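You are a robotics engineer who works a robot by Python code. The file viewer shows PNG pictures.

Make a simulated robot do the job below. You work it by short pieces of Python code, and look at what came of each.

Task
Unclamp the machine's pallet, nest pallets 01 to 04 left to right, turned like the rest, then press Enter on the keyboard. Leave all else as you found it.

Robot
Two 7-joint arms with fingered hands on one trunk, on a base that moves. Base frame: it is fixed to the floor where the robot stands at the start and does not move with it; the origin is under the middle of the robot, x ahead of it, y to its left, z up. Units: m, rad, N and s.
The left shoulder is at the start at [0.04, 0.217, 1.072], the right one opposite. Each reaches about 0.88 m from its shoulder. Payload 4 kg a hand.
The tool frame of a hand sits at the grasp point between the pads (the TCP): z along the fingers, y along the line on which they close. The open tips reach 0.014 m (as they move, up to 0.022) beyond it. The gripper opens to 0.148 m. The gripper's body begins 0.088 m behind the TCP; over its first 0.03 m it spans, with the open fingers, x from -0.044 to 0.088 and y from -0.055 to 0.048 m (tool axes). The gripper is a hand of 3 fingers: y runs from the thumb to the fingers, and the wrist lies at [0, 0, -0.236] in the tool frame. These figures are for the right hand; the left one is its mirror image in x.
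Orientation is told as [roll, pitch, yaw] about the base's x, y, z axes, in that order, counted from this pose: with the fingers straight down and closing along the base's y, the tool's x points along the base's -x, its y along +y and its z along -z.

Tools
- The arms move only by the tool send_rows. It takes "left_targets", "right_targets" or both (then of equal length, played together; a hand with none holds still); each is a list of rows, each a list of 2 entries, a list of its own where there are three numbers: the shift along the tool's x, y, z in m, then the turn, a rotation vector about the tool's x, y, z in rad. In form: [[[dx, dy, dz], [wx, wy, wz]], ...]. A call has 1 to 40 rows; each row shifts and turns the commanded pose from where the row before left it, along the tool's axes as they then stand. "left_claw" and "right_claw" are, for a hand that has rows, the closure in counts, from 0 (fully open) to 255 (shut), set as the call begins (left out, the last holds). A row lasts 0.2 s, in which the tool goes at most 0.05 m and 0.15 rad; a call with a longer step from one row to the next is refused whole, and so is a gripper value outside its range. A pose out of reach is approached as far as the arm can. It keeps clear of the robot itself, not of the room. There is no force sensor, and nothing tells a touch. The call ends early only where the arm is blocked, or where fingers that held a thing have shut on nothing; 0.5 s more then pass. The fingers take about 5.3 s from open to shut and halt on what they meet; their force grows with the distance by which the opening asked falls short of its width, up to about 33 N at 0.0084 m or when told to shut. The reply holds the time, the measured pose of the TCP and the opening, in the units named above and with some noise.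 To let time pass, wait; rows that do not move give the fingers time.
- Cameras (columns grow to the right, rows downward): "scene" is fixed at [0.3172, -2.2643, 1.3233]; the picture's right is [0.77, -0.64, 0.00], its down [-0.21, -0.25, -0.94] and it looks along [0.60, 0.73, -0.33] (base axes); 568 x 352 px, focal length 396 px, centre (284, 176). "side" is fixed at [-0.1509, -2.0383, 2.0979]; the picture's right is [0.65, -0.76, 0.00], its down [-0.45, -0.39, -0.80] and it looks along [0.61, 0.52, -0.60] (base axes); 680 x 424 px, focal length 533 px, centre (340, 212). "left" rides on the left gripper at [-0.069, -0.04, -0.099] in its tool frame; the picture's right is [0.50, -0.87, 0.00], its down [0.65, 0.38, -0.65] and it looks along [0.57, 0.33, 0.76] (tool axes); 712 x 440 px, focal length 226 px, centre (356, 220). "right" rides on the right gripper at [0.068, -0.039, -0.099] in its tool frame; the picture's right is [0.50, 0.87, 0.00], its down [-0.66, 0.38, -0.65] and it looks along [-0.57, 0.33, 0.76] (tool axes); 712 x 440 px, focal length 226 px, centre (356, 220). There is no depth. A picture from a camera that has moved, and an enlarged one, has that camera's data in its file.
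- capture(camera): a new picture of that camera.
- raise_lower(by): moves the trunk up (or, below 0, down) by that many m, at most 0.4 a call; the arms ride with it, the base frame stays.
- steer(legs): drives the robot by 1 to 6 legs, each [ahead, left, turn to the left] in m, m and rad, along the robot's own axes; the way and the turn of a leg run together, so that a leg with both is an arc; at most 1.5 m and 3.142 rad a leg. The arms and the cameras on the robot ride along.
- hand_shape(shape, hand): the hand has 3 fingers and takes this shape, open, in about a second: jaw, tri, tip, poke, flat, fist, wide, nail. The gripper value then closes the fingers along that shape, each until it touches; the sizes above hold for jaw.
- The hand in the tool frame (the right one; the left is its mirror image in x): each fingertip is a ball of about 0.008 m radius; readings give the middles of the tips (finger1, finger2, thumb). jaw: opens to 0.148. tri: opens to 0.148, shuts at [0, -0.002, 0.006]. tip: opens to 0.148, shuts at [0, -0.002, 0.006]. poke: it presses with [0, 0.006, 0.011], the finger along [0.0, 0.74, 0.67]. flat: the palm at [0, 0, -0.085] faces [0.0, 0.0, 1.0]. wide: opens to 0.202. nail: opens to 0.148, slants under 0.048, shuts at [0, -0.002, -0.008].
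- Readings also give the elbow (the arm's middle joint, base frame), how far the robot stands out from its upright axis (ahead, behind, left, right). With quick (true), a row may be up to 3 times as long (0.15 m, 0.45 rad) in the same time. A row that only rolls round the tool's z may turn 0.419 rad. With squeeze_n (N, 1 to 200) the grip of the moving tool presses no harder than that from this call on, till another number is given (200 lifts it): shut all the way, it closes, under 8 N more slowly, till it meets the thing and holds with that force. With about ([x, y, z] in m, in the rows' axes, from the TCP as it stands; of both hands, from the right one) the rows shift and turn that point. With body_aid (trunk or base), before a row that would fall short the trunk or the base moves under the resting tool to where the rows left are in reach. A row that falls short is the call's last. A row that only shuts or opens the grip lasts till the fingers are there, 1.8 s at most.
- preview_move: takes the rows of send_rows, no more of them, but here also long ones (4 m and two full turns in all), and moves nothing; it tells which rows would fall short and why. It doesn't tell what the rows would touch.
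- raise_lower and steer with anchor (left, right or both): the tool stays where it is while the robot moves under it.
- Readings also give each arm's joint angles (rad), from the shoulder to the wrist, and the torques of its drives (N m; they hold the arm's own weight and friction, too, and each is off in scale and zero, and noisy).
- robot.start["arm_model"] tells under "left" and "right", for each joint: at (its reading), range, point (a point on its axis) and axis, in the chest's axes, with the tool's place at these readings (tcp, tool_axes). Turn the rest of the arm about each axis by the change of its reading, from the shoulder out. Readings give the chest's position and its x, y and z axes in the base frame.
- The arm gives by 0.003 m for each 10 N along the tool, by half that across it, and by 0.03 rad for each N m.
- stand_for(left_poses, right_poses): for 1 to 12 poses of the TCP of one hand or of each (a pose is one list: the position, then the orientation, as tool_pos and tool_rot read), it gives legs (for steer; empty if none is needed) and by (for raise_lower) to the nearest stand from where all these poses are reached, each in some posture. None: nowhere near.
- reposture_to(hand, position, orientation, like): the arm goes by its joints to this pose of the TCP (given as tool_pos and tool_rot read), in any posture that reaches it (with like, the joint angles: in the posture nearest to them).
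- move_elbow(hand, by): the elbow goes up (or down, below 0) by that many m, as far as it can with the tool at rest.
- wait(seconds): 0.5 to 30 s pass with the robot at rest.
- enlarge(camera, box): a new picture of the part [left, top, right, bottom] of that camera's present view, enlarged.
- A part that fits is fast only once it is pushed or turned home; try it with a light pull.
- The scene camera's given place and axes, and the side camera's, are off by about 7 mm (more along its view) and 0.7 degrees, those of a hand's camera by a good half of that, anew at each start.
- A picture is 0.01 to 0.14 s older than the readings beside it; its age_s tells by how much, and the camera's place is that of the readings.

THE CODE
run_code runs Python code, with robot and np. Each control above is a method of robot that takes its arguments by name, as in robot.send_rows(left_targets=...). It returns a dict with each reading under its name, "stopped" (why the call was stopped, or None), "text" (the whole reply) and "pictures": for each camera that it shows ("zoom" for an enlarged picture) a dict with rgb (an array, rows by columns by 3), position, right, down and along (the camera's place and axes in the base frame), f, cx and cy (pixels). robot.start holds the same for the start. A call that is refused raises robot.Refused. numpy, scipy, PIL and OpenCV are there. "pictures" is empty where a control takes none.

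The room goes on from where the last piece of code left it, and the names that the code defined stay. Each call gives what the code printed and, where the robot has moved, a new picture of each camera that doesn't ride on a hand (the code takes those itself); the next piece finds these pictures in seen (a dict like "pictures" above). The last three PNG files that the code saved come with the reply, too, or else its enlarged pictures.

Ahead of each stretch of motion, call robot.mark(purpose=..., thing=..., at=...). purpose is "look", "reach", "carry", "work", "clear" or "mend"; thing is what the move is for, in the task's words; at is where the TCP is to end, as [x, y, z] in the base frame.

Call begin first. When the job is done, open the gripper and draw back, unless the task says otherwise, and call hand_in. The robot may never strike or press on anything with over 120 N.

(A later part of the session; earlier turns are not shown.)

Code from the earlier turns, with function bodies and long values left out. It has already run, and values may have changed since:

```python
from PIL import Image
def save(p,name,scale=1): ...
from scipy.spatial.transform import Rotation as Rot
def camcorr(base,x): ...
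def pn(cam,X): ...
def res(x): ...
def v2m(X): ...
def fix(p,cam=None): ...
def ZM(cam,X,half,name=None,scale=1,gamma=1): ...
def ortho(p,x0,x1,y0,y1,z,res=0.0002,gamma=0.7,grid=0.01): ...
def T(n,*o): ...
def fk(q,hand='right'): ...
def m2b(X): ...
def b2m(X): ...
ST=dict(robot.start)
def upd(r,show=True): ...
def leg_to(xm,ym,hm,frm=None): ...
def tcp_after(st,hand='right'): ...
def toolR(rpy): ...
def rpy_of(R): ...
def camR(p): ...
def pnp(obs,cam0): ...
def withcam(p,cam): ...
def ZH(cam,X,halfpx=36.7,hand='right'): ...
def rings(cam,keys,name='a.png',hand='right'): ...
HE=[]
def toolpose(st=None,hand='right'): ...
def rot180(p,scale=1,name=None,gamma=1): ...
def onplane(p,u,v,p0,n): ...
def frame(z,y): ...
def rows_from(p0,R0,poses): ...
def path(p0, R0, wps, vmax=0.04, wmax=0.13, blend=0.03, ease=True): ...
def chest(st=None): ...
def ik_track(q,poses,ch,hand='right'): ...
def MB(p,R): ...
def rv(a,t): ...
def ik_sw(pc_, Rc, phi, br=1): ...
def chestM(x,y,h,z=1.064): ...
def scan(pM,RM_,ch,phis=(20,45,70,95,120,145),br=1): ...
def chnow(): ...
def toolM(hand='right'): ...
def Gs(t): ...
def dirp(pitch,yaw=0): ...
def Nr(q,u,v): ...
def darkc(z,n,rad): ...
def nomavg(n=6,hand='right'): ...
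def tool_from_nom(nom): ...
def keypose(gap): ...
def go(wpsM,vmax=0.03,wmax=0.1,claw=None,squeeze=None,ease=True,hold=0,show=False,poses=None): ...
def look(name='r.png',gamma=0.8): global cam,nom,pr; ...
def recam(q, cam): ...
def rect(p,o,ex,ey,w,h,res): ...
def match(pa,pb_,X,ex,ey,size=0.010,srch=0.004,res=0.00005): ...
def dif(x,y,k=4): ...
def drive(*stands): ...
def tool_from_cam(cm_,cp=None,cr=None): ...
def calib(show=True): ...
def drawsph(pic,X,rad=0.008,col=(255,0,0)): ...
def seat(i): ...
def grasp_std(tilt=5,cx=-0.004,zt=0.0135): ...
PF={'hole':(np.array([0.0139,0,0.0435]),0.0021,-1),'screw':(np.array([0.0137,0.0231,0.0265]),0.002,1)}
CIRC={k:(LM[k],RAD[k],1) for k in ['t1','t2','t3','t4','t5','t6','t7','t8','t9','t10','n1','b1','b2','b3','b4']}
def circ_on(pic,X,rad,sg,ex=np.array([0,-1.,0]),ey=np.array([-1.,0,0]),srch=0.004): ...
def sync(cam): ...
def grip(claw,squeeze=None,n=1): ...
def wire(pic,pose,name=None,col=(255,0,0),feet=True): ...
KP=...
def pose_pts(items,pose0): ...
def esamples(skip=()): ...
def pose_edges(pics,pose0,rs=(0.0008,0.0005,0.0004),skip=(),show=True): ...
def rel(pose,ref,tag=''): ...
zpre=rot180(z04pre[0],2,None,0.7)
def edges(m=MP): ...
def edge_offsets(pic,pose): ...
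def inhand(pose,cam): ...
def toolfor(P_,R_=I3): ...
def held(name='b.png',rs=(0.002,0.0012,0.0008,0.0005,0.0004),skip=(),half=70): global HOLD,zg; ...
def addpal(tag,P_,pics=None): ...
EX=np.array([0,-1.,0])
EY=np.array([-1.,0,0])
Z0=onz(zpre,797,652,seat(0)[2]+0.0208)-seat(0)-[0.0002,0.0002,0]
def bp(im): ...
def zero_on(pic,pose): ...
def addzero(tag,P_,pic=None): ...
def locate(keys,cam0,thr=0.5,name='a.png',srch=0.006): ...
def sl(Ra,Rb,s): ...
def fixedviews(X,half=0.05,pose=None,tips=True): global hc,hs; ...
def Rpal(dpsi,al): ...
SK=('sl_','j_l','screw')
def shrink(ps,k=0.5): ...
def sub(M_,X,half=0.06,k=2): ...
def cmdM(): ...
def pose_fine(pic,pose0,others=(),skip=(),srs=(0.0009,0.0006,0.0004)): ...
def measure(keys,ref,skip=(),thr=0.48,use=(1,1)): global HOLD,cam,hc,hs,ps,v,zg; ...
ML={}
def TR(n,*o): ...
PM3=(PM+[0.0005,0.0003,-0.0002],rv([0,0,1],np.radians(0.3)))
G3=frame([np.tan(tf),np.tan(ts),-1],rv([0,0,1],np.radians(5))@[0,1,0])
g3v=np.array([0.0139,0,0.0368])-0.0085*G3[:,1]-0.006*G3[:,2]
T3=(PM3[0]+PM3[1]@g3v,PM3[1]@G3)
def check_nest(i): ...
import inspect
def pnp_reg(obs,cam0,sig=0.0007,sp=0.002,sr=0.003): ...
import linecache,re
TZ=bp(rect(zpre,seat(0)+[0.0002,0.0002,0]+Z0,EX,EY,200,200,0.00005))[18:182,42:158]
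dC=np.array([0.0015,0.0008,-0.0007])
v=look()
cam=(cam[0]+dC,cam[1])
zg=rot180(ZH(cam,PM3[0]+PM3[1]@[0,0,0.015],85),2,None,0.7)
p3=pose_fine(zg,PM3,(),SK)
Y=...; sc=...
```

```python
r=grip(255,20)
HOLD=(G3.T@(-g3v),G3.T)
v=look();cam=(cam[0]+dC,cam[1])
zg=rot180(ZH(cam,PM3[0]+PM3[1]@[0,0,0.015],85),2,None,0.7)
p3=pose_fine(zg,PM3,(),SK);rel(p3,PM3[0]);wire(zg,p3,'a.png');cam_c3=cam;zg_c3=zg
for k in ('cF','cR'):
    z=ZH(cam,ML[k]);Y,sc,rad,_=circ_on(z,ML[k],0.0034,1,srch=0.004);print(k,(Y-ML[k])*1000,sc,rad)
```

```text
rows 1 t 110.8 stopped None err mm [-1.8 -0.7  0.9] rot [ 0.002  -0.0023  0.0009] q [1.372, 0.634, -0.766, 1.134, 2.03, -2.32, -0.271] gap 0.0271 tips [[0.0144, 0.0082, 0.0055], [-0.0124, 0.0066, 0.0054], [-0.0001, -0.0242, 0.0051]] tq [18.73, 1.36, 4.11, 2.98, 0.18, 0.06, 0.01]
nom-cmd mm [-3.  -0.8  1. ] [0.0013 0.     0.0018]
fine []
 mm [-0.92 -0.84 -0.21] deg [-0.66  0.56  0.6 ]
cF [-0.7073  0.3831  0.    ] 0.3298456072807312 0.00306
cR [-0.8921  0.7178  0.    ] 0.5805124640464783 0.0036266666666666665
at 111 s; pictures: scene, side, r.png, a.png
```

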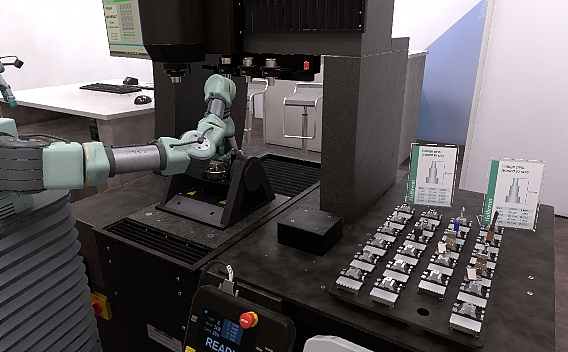

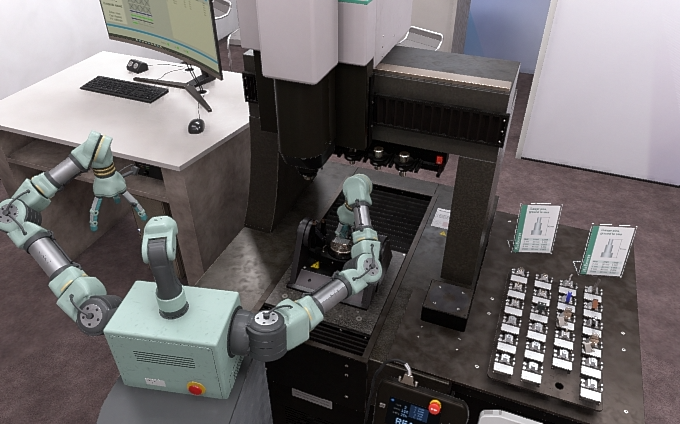

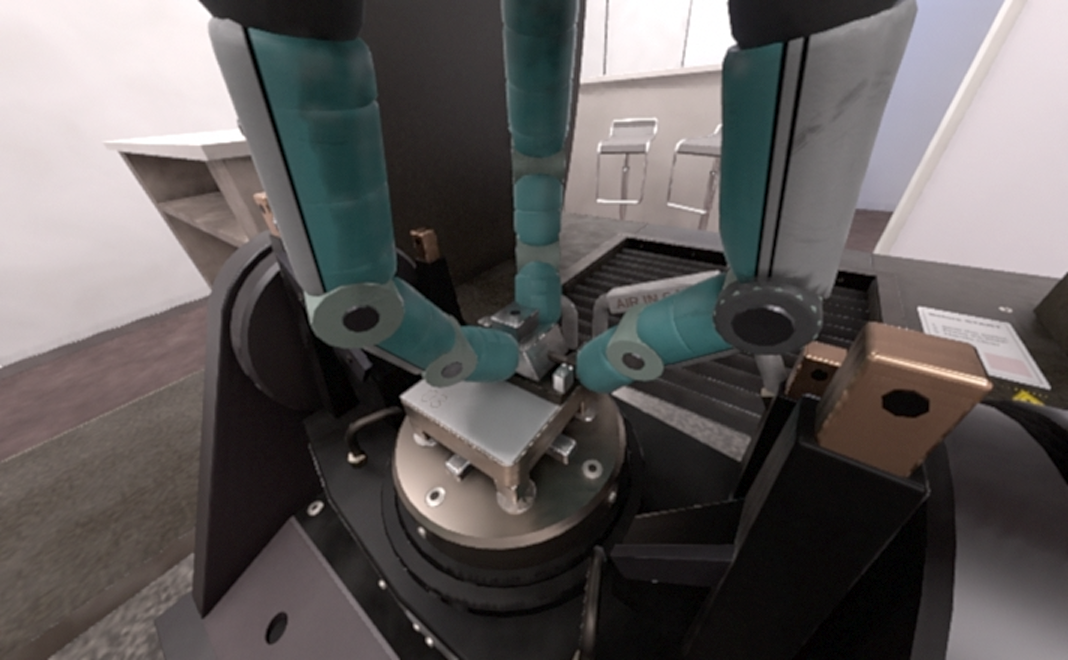

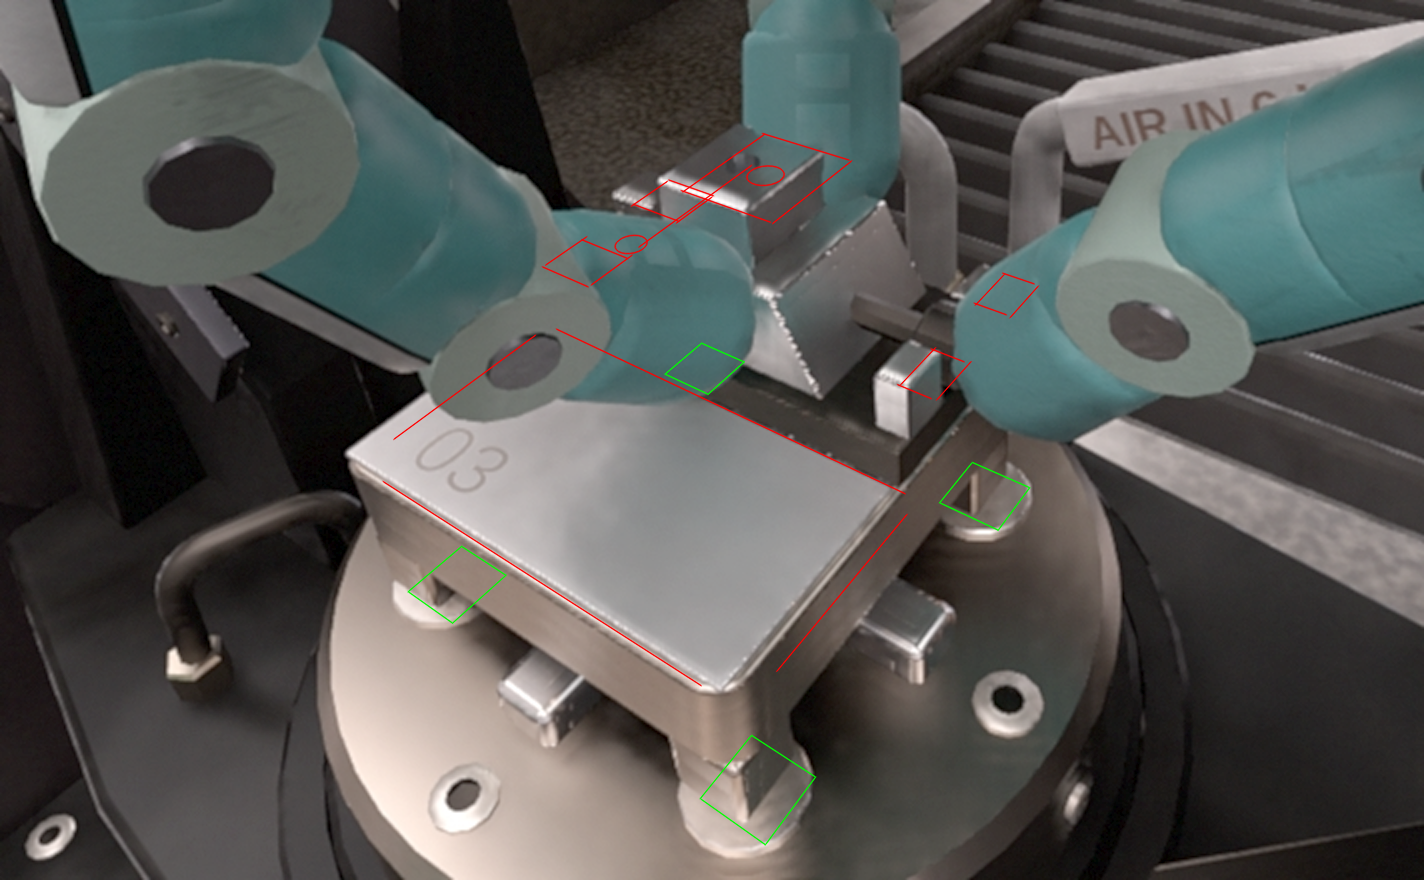

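```python
print({k:(np.array(x)*1000).round(1).tolist() for k,x in KP.items()})
# static references: chuck screws, defined by the mean of the two earlier views
CIRC['cF']=(ML['cF']+[0.0005,0.0,0],0.0032,1);CIRC['cR']=(ML['cR']+[0.0003,0.0002,0],0.0036,1)
def chuckcam(cam):
    ds=[]
    for k in ('cF','cR'):
        z=ZH(cam,CIRC[k][0]);Y,sc,rad,_=circ_on(z,*CIRC[k],srch=0.004);ds.append(Y-CIRC[k][0]);print(k,(ds[-1]*1000).round(2),round(sc,2))
    return (cam[0]-np.mean(ds,0),cam[1])
cam=chuckcam(cam);pm,Rm=tool_from_cam(cam);print('tool true-cmd',(pm-cmdM()[0])*1000,Rot.from_matrix(Rm@cmdM()[1].T).as_rotvec())
zg=rot180(ZH(cam,PM3[0]+PM3[1]@[0,0,0.018],72),2,'a.png',0.7)
hs=ZM('side',PM3[0]+[0,0,0.008],0.045,None,1.3,0.6);hc=ZM('scene',PM3[0]+[0,0,0.008],0.045,None,1.3*424/352,0.6)
Image.fromarray(np.hstack([wire(hs,PM3)['rgb'][:550,80:800],wire(hc,PM3)['rgb'][:550,80:800]])).save('c.png')
```

```text
{'hole': [13.9, 0.0, 43.5], 'screw': [13.7, 23.1, 26.5], 'bFL': [6.9, 6.0, 43.5], 'bBL': [21.0, 6.0, 43.5], 'bBR': [21.0, -6.0, 43.5], 'bFR': [6.9, -6.0, 43.5], 'jL': [1.2, 26.5, 20.8], 'jR': [1.2, -26.5, 20.8], 'cL': [-25.7, 25.7, 20.8], 'cR': [-25.9, -25.9, 20.8], 'zero': [-19.7, 16.4, 20.8], 'srF': [6.8, -25.2, 32.6], 'srB': [21.2, -25.2, 32.6]}
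cF [-1.2   0.41  0.  ] 0.33
cR [-1.17  0.52  0.  ] 0.59
tool true-cmd [-0.57   -0.7076  0.5704] [0.0013 0.     0.0018]
at 111 s; pictures: a.png, c.png
```

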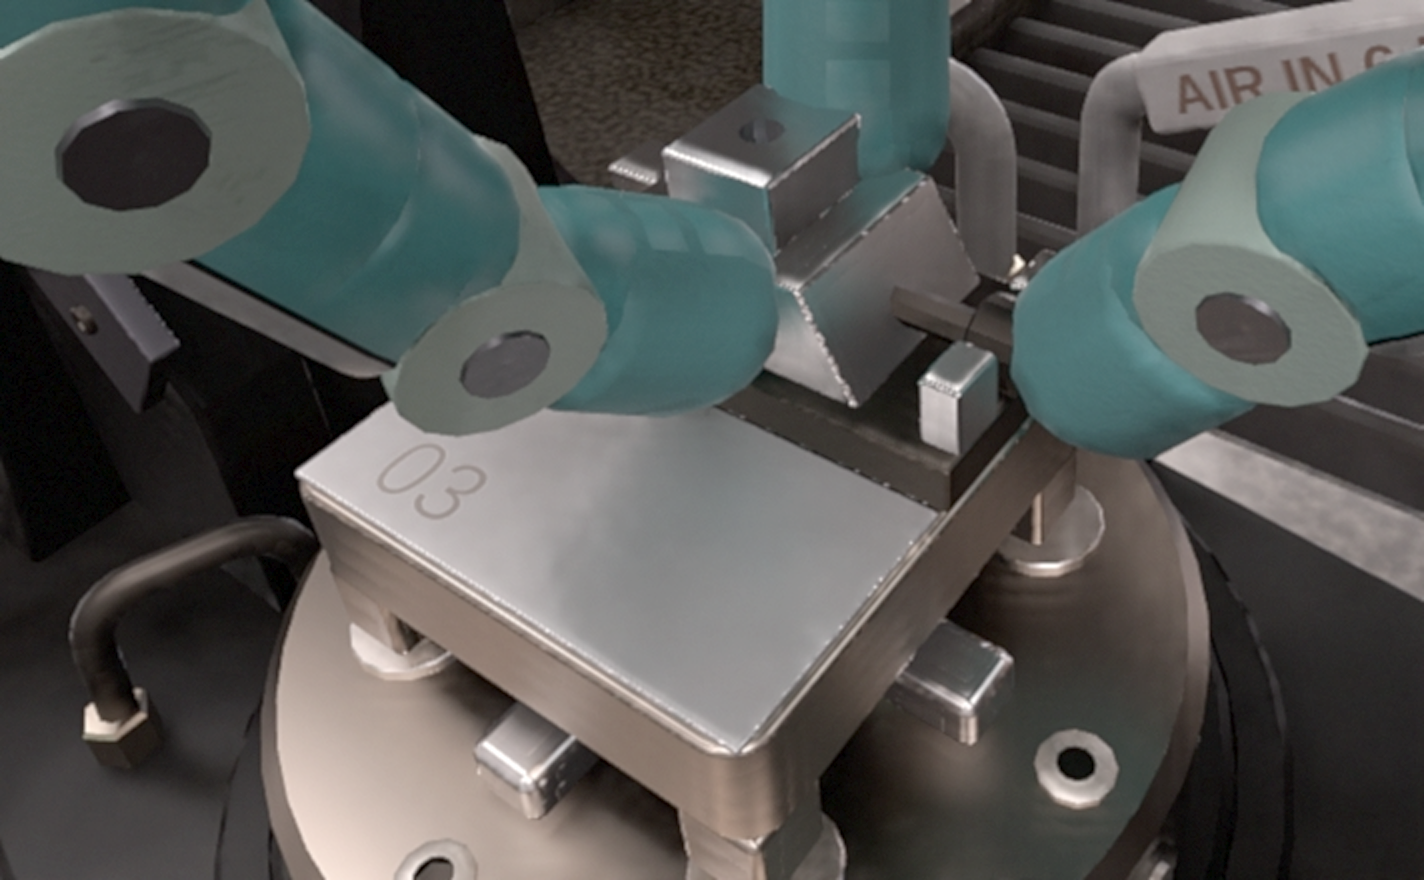

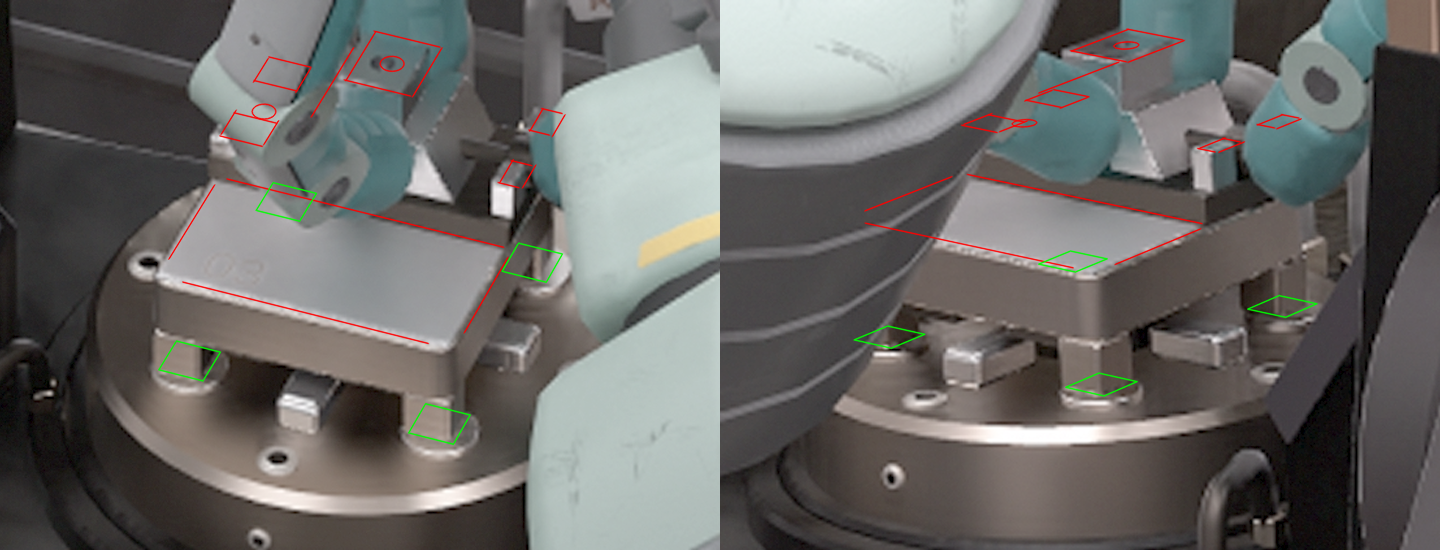

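```python
p3=pose_pts([(zg,{'hole':(761,131),'bFL':(664,148),'bBL':(760,84),'bBR':(861,116),'bFR':(768,186),'jR':(944,515),'cL':(297,470),'cR':(740,752),'zero':(411,469)})],PM3)
rel(p3,PM3[0]);p3=pose_fine(zg,p3,(),SK);rel(p3,PM3[0]);wire(zg,p3,'a.png')
H=inhand(p3,cam);print((H[0]+H[1]@[0.014,0,.037]-HOLD[0]-HOLD[1]@[0.014,0,.037])*1000,np.degrees(Rot.from_matrix(H[1]@HOLD[1].T).as_rotvec()))
```

```text
pts res [ 3.  1. -1.  2. -1. -2.  1. -2.  2.  2. -0. -2. -5.  1. -2. -1.  2.  0.]
 mm [-0.43  1.71  0.83] deg [0.66 0.37 1.73]
fine [('zero', [-0.0, 0.0])]
 mm [0.13 2.57 0.47] deg [ 1.24 -0.47  1.59]
[-0.6637  2.6565  0.6523] [-1.3255 -0.384  -1.0374]
at 111 s; pictures: a.png
```

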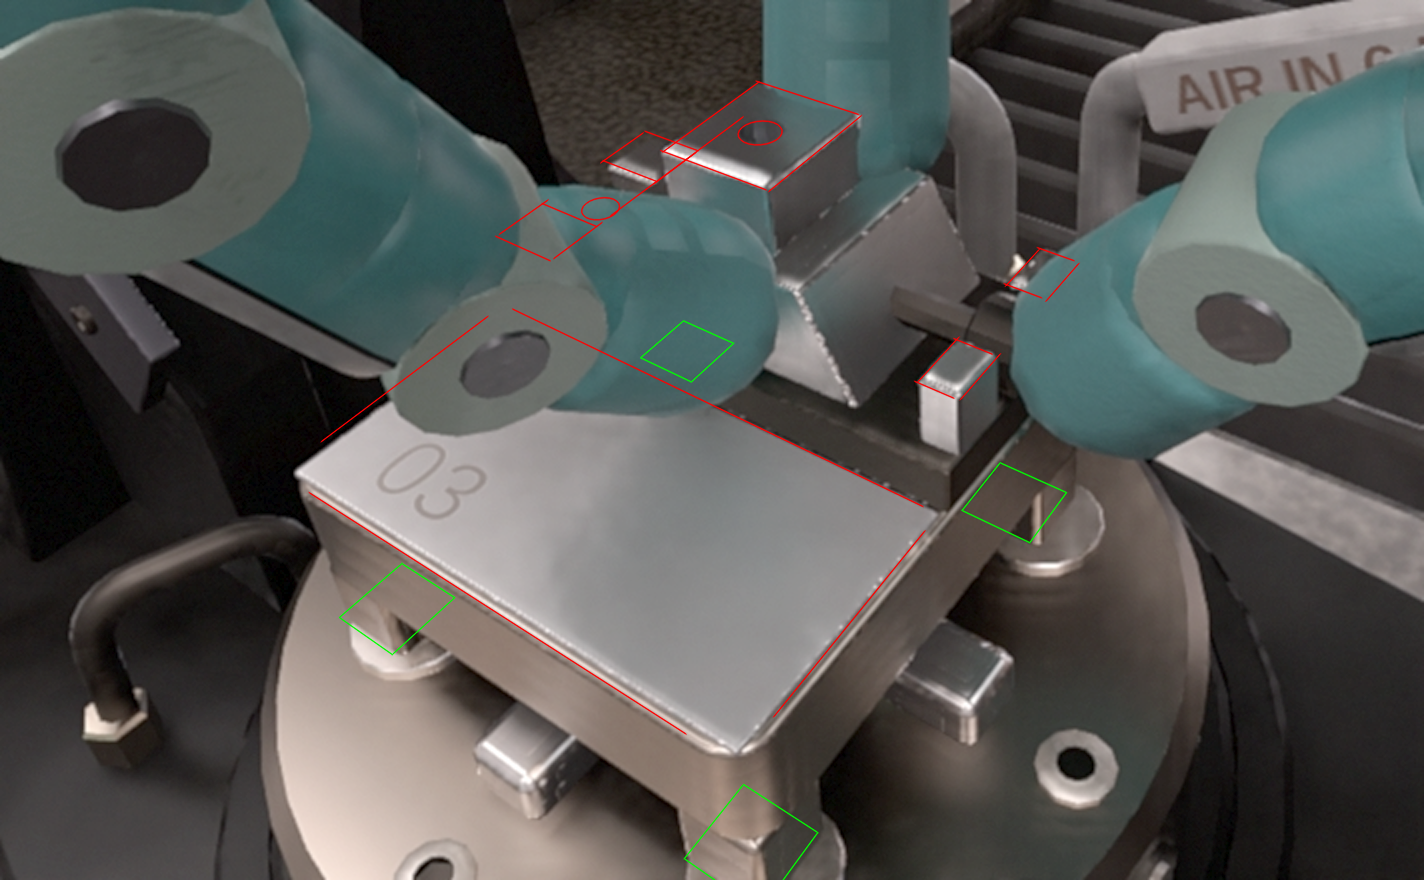

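```python
HOLD=H
c0_=cmdM()
robot.mark(purpose='carry',thing='pallet 03',at=m2b(toolfor(seat(2))[0]).tolist())
r=go([(c0_[0]+[0,-0.0012,0.005],c0_[1])],vmax=0.0025)
def heldM(use=(0,0)):
    global cam,v,zg,p3,HOLD,hs,hc
    v=look();cam=chuckcam((cam[0]+dC,cam[1]));pm,Rm=tool_from_cam(cam);print('tool true-cmd',(pm-cmdM()[0])*1000,Rot.from_matrix(Rm@cmdM()[1].T).as_rotvec())
    g=(pm+Rm@HOLD[0],Rm@HOLD[1]);zg=rot180(ZH(cam,g[0]+[0,0,0.012],85),2,None,0.7)
    p3=pose_fine(zg,g,(),SK);rel(p3,PM3[0]);wire(zg,p3,'a.png');H=inhand(p3,cam)
    print('in-hand',(H[0]+H[1]@[0.014,0,.037]-HOLD[0]-HOLD[1]@[0.014,0,.037])*1000,np.degrees(Rot.from_matrix(H[1]@HOLD[1].T).as_rotvec()));HOLD=H
    hs=ZM('side',g[0],0.055,None,1.3,0.6);hc=ZM('scene',g[0],0.055,None,1.3*424/352,0.6)
    Image.fromarray(np.hstack([wire(hs,p3)['rgb'][:550,80:800],wire(hc,p3)['rgb'][:550,80:800]])).save('c.png')
heldM()
```

```text
rows 5 t 112.4 stopped None err mm [-0.8 -2.1  0.3] rot [-0.0026 -0.0058 -0.0001] q [1.381, 0.635, -0.768, 1.134, 2.035, -2.327, -0.269] gap 0.0263 tips [[0.0132, 0.0079, 0.0053], [-0.0091, 0.0009, 0.0018], [-0.0002, -0.0198, 0.0033]] tq [19.6, 0.3, 4.35, 3.02, 0.58, 0.53, 0.09]
nom-cmd mm [-1.7 -1.2 -0.2] [-0.001  -0.0077 -0.0001]
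cF [-0.95  0.24  0.  ] 0.33
cR [-1.32  0.7   0.  ] 0.6
tool true-cmd [ 0.6161 -1.0796 -0.6624] [-0.001  -0.0077 -0.0001]
fine []
 mm [-0.59  1.22  6.09] deg [2.88 0.7  2.29]
in-hand [ 0.9051 -0.1818 -1.8432] [-2.0246  1.5162 -0.1655]
at 112 s; pictures: scene, side, r.png, a.png, c.png
```

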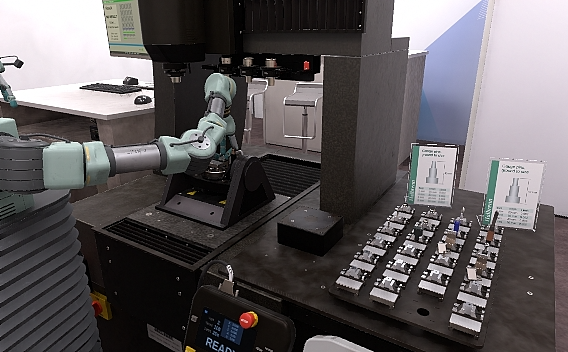

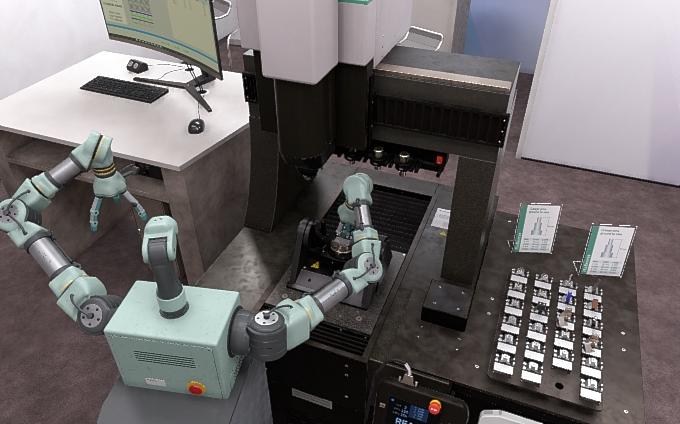

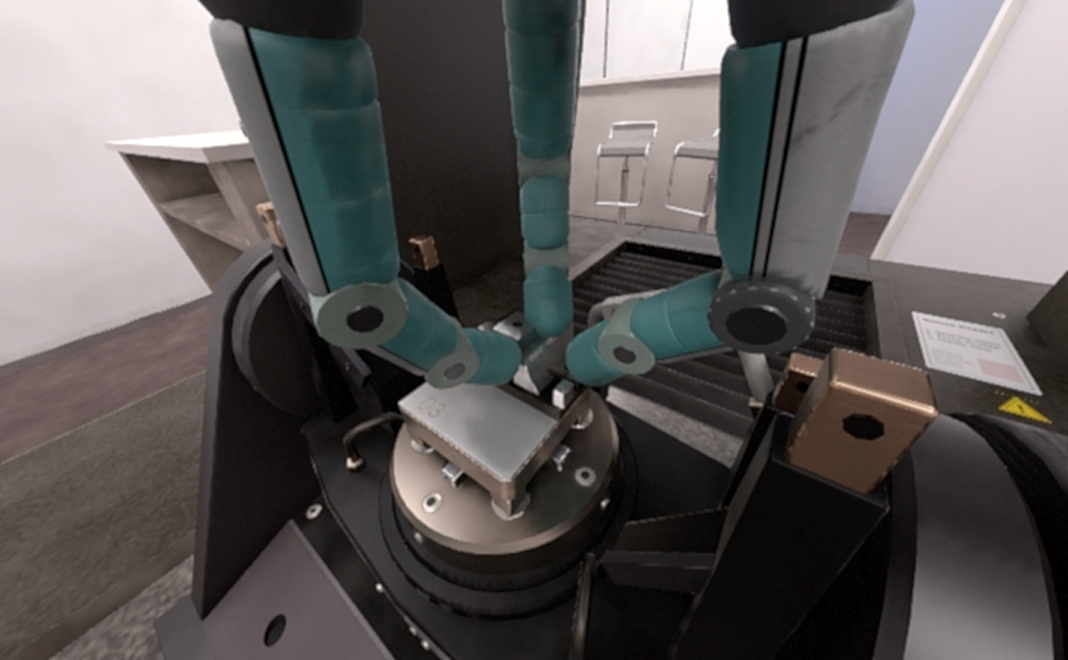

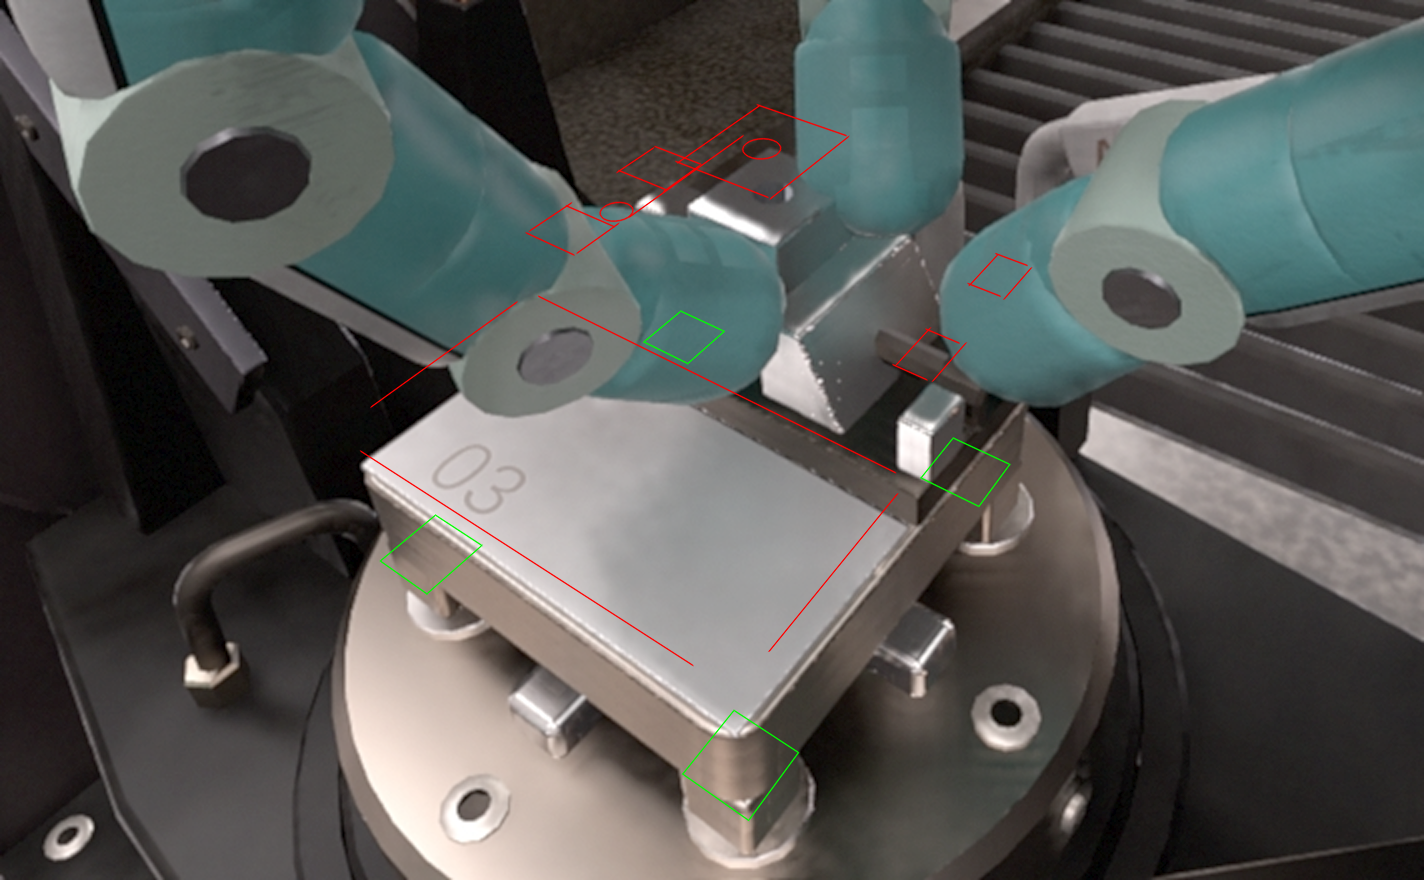

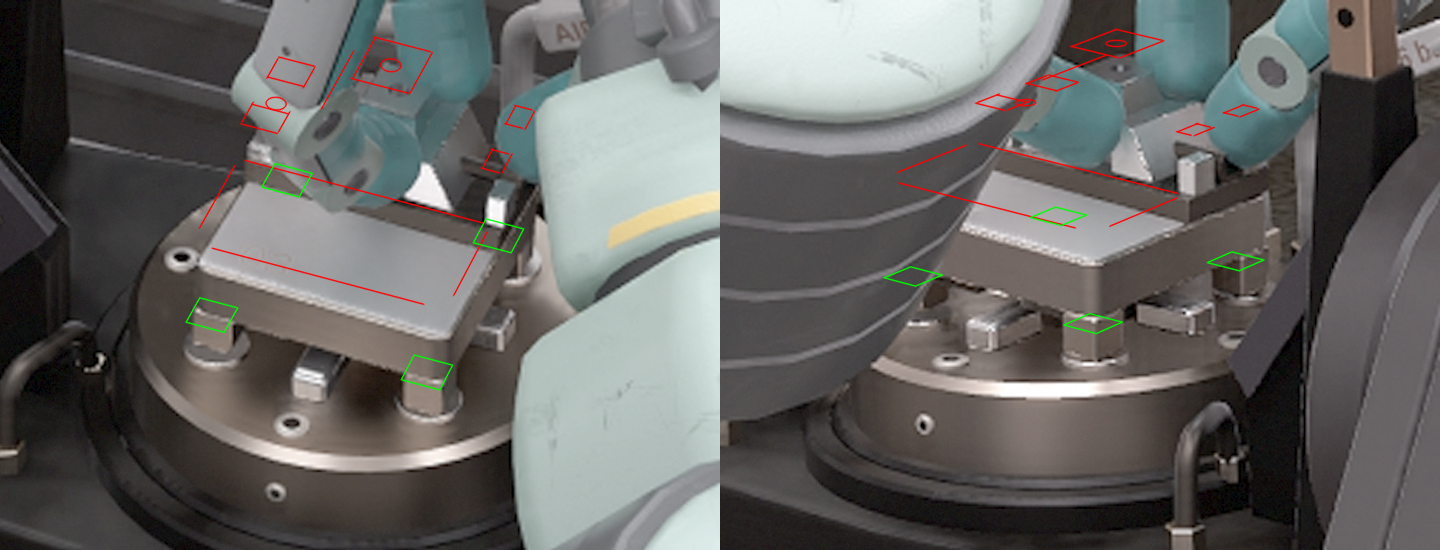

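```python
for h_ in HE:
    s_=h_['st'];print(s_.get('t'),s_.get('right_finger_gap'),s_.get('right_fingertips'),s_.get('right_joint torques'))
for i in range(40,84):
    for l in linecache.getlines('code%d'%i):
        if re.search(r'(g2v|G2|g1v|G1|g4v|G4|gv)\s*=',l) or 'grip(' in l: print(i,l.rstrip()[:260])
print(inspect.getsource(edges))
p3=pose_pts([(zg,{'hole':(774,193),'bFL':(687,207),'bFR':(778,244),'jR':(913,524),'cL':(361,462),'cR':(738,738),'zero':(462,467)})],PM3)
rel(p3,PM3[0]);p3=pose_fine(zg,p3,(),SK);rel(p3,PM3[0]);wire(zg,p3,'a.png')
pm,Rm=tool_from_cam(cam)
print('tips in pallet',(((pm+np.array(ST['right_fingertips'])@Rm.T)-p3[0])@p3[1]*1000).round(1))
hs=ZM('side',PM3[0]+[0.01,0,0.025],0.035,None,1.3,0.6);hc=ZM('scene',PM3[0]+[0.01,0,0.025],0.035,None,1.3*424/352,0.6)
Image.fromarray(np.hstack([hs['rgb'][:550,80:800],hc['rgb'][:550,80:800]])).save('c.png')
```

```text
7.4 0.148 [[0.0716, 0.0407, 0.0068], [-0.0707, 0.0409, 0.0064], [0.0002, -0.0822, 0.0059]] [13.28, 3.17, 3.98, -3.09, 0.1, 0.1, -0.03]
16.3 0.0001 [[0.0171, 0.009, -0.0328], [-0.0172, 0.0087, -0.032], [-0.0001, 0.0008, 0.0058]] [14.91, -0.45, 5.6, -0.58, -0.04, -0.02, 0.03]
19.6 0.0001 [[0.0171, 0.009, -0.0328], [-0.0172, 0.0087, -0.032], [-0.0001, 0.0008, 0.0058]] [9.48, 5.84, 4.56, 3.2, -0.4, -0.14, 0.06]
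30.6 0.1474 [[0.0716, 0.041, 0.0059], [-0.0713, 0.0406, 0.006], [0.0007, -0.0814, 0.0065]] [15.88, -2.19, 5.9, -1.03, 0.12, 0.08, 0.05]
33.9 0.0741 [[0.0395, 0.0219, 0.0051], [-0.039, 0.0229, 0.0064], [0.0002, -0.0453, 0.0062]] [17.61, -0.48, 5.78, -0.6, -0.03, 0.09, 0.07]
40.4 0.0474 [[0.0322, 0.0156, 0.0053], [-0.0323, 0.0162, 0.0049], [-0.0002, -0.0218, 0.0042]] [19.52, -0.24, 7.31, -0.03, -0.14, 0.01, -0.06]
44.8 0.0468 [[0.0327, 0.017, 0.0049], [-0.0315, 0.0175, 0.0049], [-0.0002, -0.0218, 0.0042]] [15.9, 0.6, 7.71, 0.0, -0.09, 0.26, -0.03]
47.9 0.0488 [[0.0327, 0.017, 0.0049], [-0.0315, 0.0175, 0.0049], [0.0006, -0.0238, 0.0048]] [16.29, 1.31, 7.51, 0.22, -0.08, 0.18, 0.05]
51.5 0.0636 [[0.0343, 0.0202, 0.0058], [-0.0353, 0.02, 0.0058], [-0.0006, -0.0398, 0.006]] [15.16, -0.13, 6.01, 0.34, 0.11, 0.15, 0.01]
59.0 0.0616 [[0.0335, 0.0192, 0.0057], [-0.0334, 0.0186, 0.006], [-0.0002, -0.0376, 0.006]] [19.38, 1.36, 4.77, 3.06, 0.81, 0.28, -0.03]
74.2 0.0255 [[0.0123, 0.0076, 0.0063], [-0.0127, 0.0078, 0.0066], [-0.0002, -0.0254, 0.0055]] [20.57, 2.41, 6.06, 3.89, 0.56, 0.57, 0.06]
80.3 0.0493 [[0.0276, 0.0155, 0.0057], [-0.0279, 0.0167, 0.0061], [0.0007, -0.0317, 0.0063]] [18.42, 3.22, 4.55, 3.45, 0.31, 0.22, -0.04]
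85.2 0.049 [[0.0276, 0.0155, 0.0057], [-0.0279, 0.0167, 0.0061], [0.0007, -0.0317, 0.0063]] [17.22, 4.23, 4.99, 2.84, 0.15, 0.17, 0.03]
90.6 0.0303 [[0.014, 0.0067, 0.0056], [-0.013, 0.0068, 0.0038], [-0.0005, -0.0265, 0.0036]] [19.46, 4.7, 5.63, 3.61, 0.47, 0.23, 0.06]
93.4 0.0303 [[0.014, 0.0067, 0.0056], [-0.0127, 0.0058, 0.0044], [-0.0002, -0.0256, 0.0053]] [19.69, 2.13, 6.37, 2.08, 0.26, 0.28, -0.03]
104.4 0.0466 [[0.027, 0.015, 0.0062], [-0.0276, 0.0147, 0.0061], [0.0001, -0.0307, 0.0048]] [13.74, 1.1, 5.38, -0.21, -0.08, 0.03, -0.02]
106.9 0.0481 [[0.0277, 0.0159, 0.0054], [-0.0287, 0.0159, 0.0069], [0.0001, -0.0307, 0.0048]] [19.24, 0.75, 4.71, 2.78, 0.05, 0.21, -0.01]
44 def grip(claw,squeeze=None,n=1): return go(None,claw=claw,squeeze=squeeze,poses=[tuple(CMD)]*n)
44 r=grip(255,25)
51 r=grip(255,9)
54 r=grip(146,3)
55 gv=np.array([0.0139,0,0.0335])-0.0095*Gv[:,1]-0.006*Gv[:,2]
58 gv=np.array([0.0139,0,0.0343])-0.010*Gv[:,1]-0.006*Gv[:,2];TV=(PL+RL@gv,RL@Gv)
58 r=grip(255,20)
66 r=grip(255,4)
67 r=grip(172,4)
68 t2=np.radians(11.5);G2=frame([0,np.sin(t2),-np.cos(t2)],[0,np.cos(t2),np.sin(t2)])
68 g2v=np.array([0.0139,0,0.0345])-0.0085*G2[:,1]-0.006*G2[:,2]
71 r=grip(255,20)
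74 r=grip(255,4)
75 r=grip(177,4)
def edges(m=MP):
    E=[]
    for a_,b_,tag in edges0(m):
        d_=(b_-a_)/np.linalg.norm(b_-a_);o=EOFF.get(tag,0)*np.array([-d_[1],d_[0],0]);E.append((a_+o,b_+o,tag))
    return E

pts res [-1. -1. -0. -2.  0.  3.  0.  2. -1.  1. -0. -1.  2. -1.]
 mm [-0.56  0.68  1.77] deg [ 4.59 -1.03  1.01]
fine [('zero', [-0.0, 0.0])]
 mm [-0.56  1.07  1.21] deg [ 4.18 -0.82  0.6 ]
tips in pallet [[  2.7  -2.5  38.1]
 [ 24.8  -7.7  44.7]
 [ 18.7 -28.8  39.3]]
at 112 s; pictures: a.png, c.png
```

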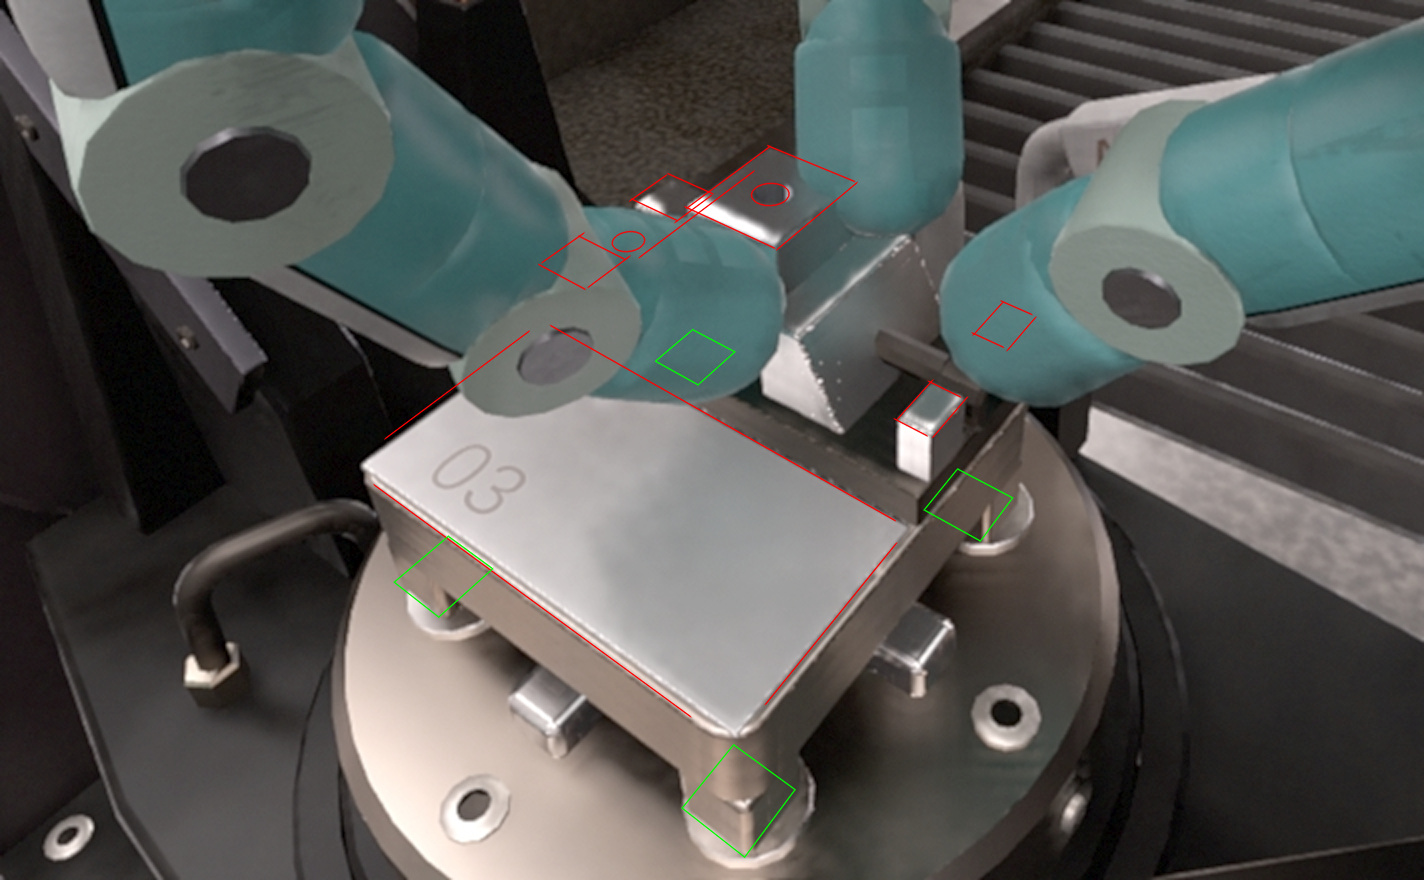

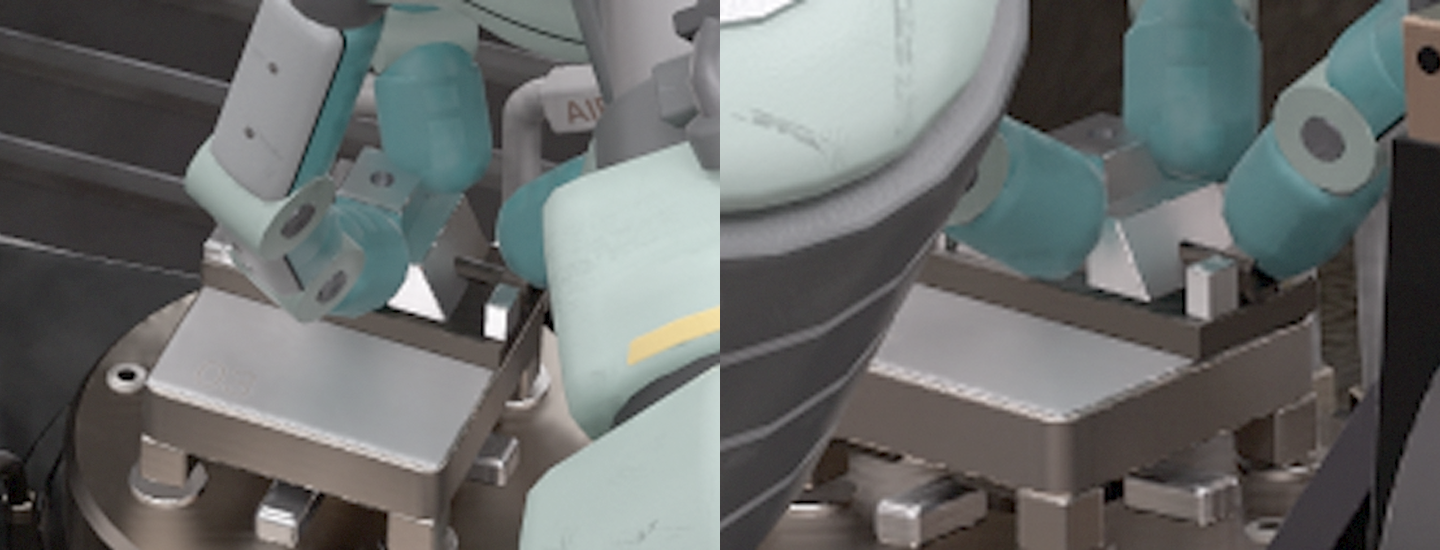

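```python
W=pm-0.236*Rm[:,2];print(W)
A=ZM('side',W+[0.04,0,0.03],0.13,None,2,0.55);B=ZM('scene',W+[0.04,0,0.03],0.13,None,2.4,0.55)
for q in (A,B):
    drawsph(q,W,0.05);drawsph(q,W,0.04,(0,255,0));drawsph(q,W,0.002)
save(A,'a.png');save(B,'b.png')
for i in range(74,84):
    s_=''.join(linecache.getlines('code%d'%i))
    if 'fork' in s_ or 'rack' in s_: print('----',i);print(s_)
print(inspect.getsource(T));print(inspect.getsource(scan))
```

```text
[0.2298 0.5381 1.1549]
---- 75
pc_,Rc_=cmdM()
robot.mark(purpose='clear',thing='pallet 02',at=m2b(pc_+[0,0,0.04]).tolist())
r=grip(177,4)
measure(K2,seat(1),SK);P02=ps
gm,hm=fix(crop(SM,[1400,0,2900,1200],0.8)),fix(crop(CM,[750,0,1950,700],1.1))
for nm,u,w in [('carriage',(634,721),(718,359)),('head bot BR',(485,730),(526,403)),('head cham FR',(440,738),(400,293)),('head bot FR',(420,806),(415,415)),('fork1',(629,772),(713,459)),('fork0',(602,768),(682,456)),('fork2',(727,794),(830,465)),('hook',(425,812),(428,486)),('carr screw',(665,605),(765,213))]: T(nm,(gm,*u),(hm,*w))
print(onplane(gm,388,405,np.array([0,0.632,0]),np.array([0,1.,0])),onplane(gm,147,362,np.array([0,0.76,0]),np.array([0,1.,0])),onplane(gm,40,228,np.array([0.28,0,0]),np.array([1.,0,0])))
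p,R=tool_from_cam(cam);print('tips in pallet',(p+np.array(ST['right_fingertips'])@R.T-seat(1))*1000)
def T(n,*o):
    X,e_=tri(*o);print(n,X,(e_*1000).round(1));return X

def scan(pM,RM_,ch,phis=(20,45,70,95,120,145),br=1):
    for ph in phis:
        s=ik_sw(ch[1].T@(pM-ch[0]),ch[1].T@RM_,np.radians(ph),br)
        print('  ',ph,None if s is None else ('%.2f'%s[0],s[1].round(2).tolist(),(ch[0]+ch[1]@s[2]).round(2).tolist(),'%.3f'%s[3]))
at 112 s; pictures: a.png, b.png
```

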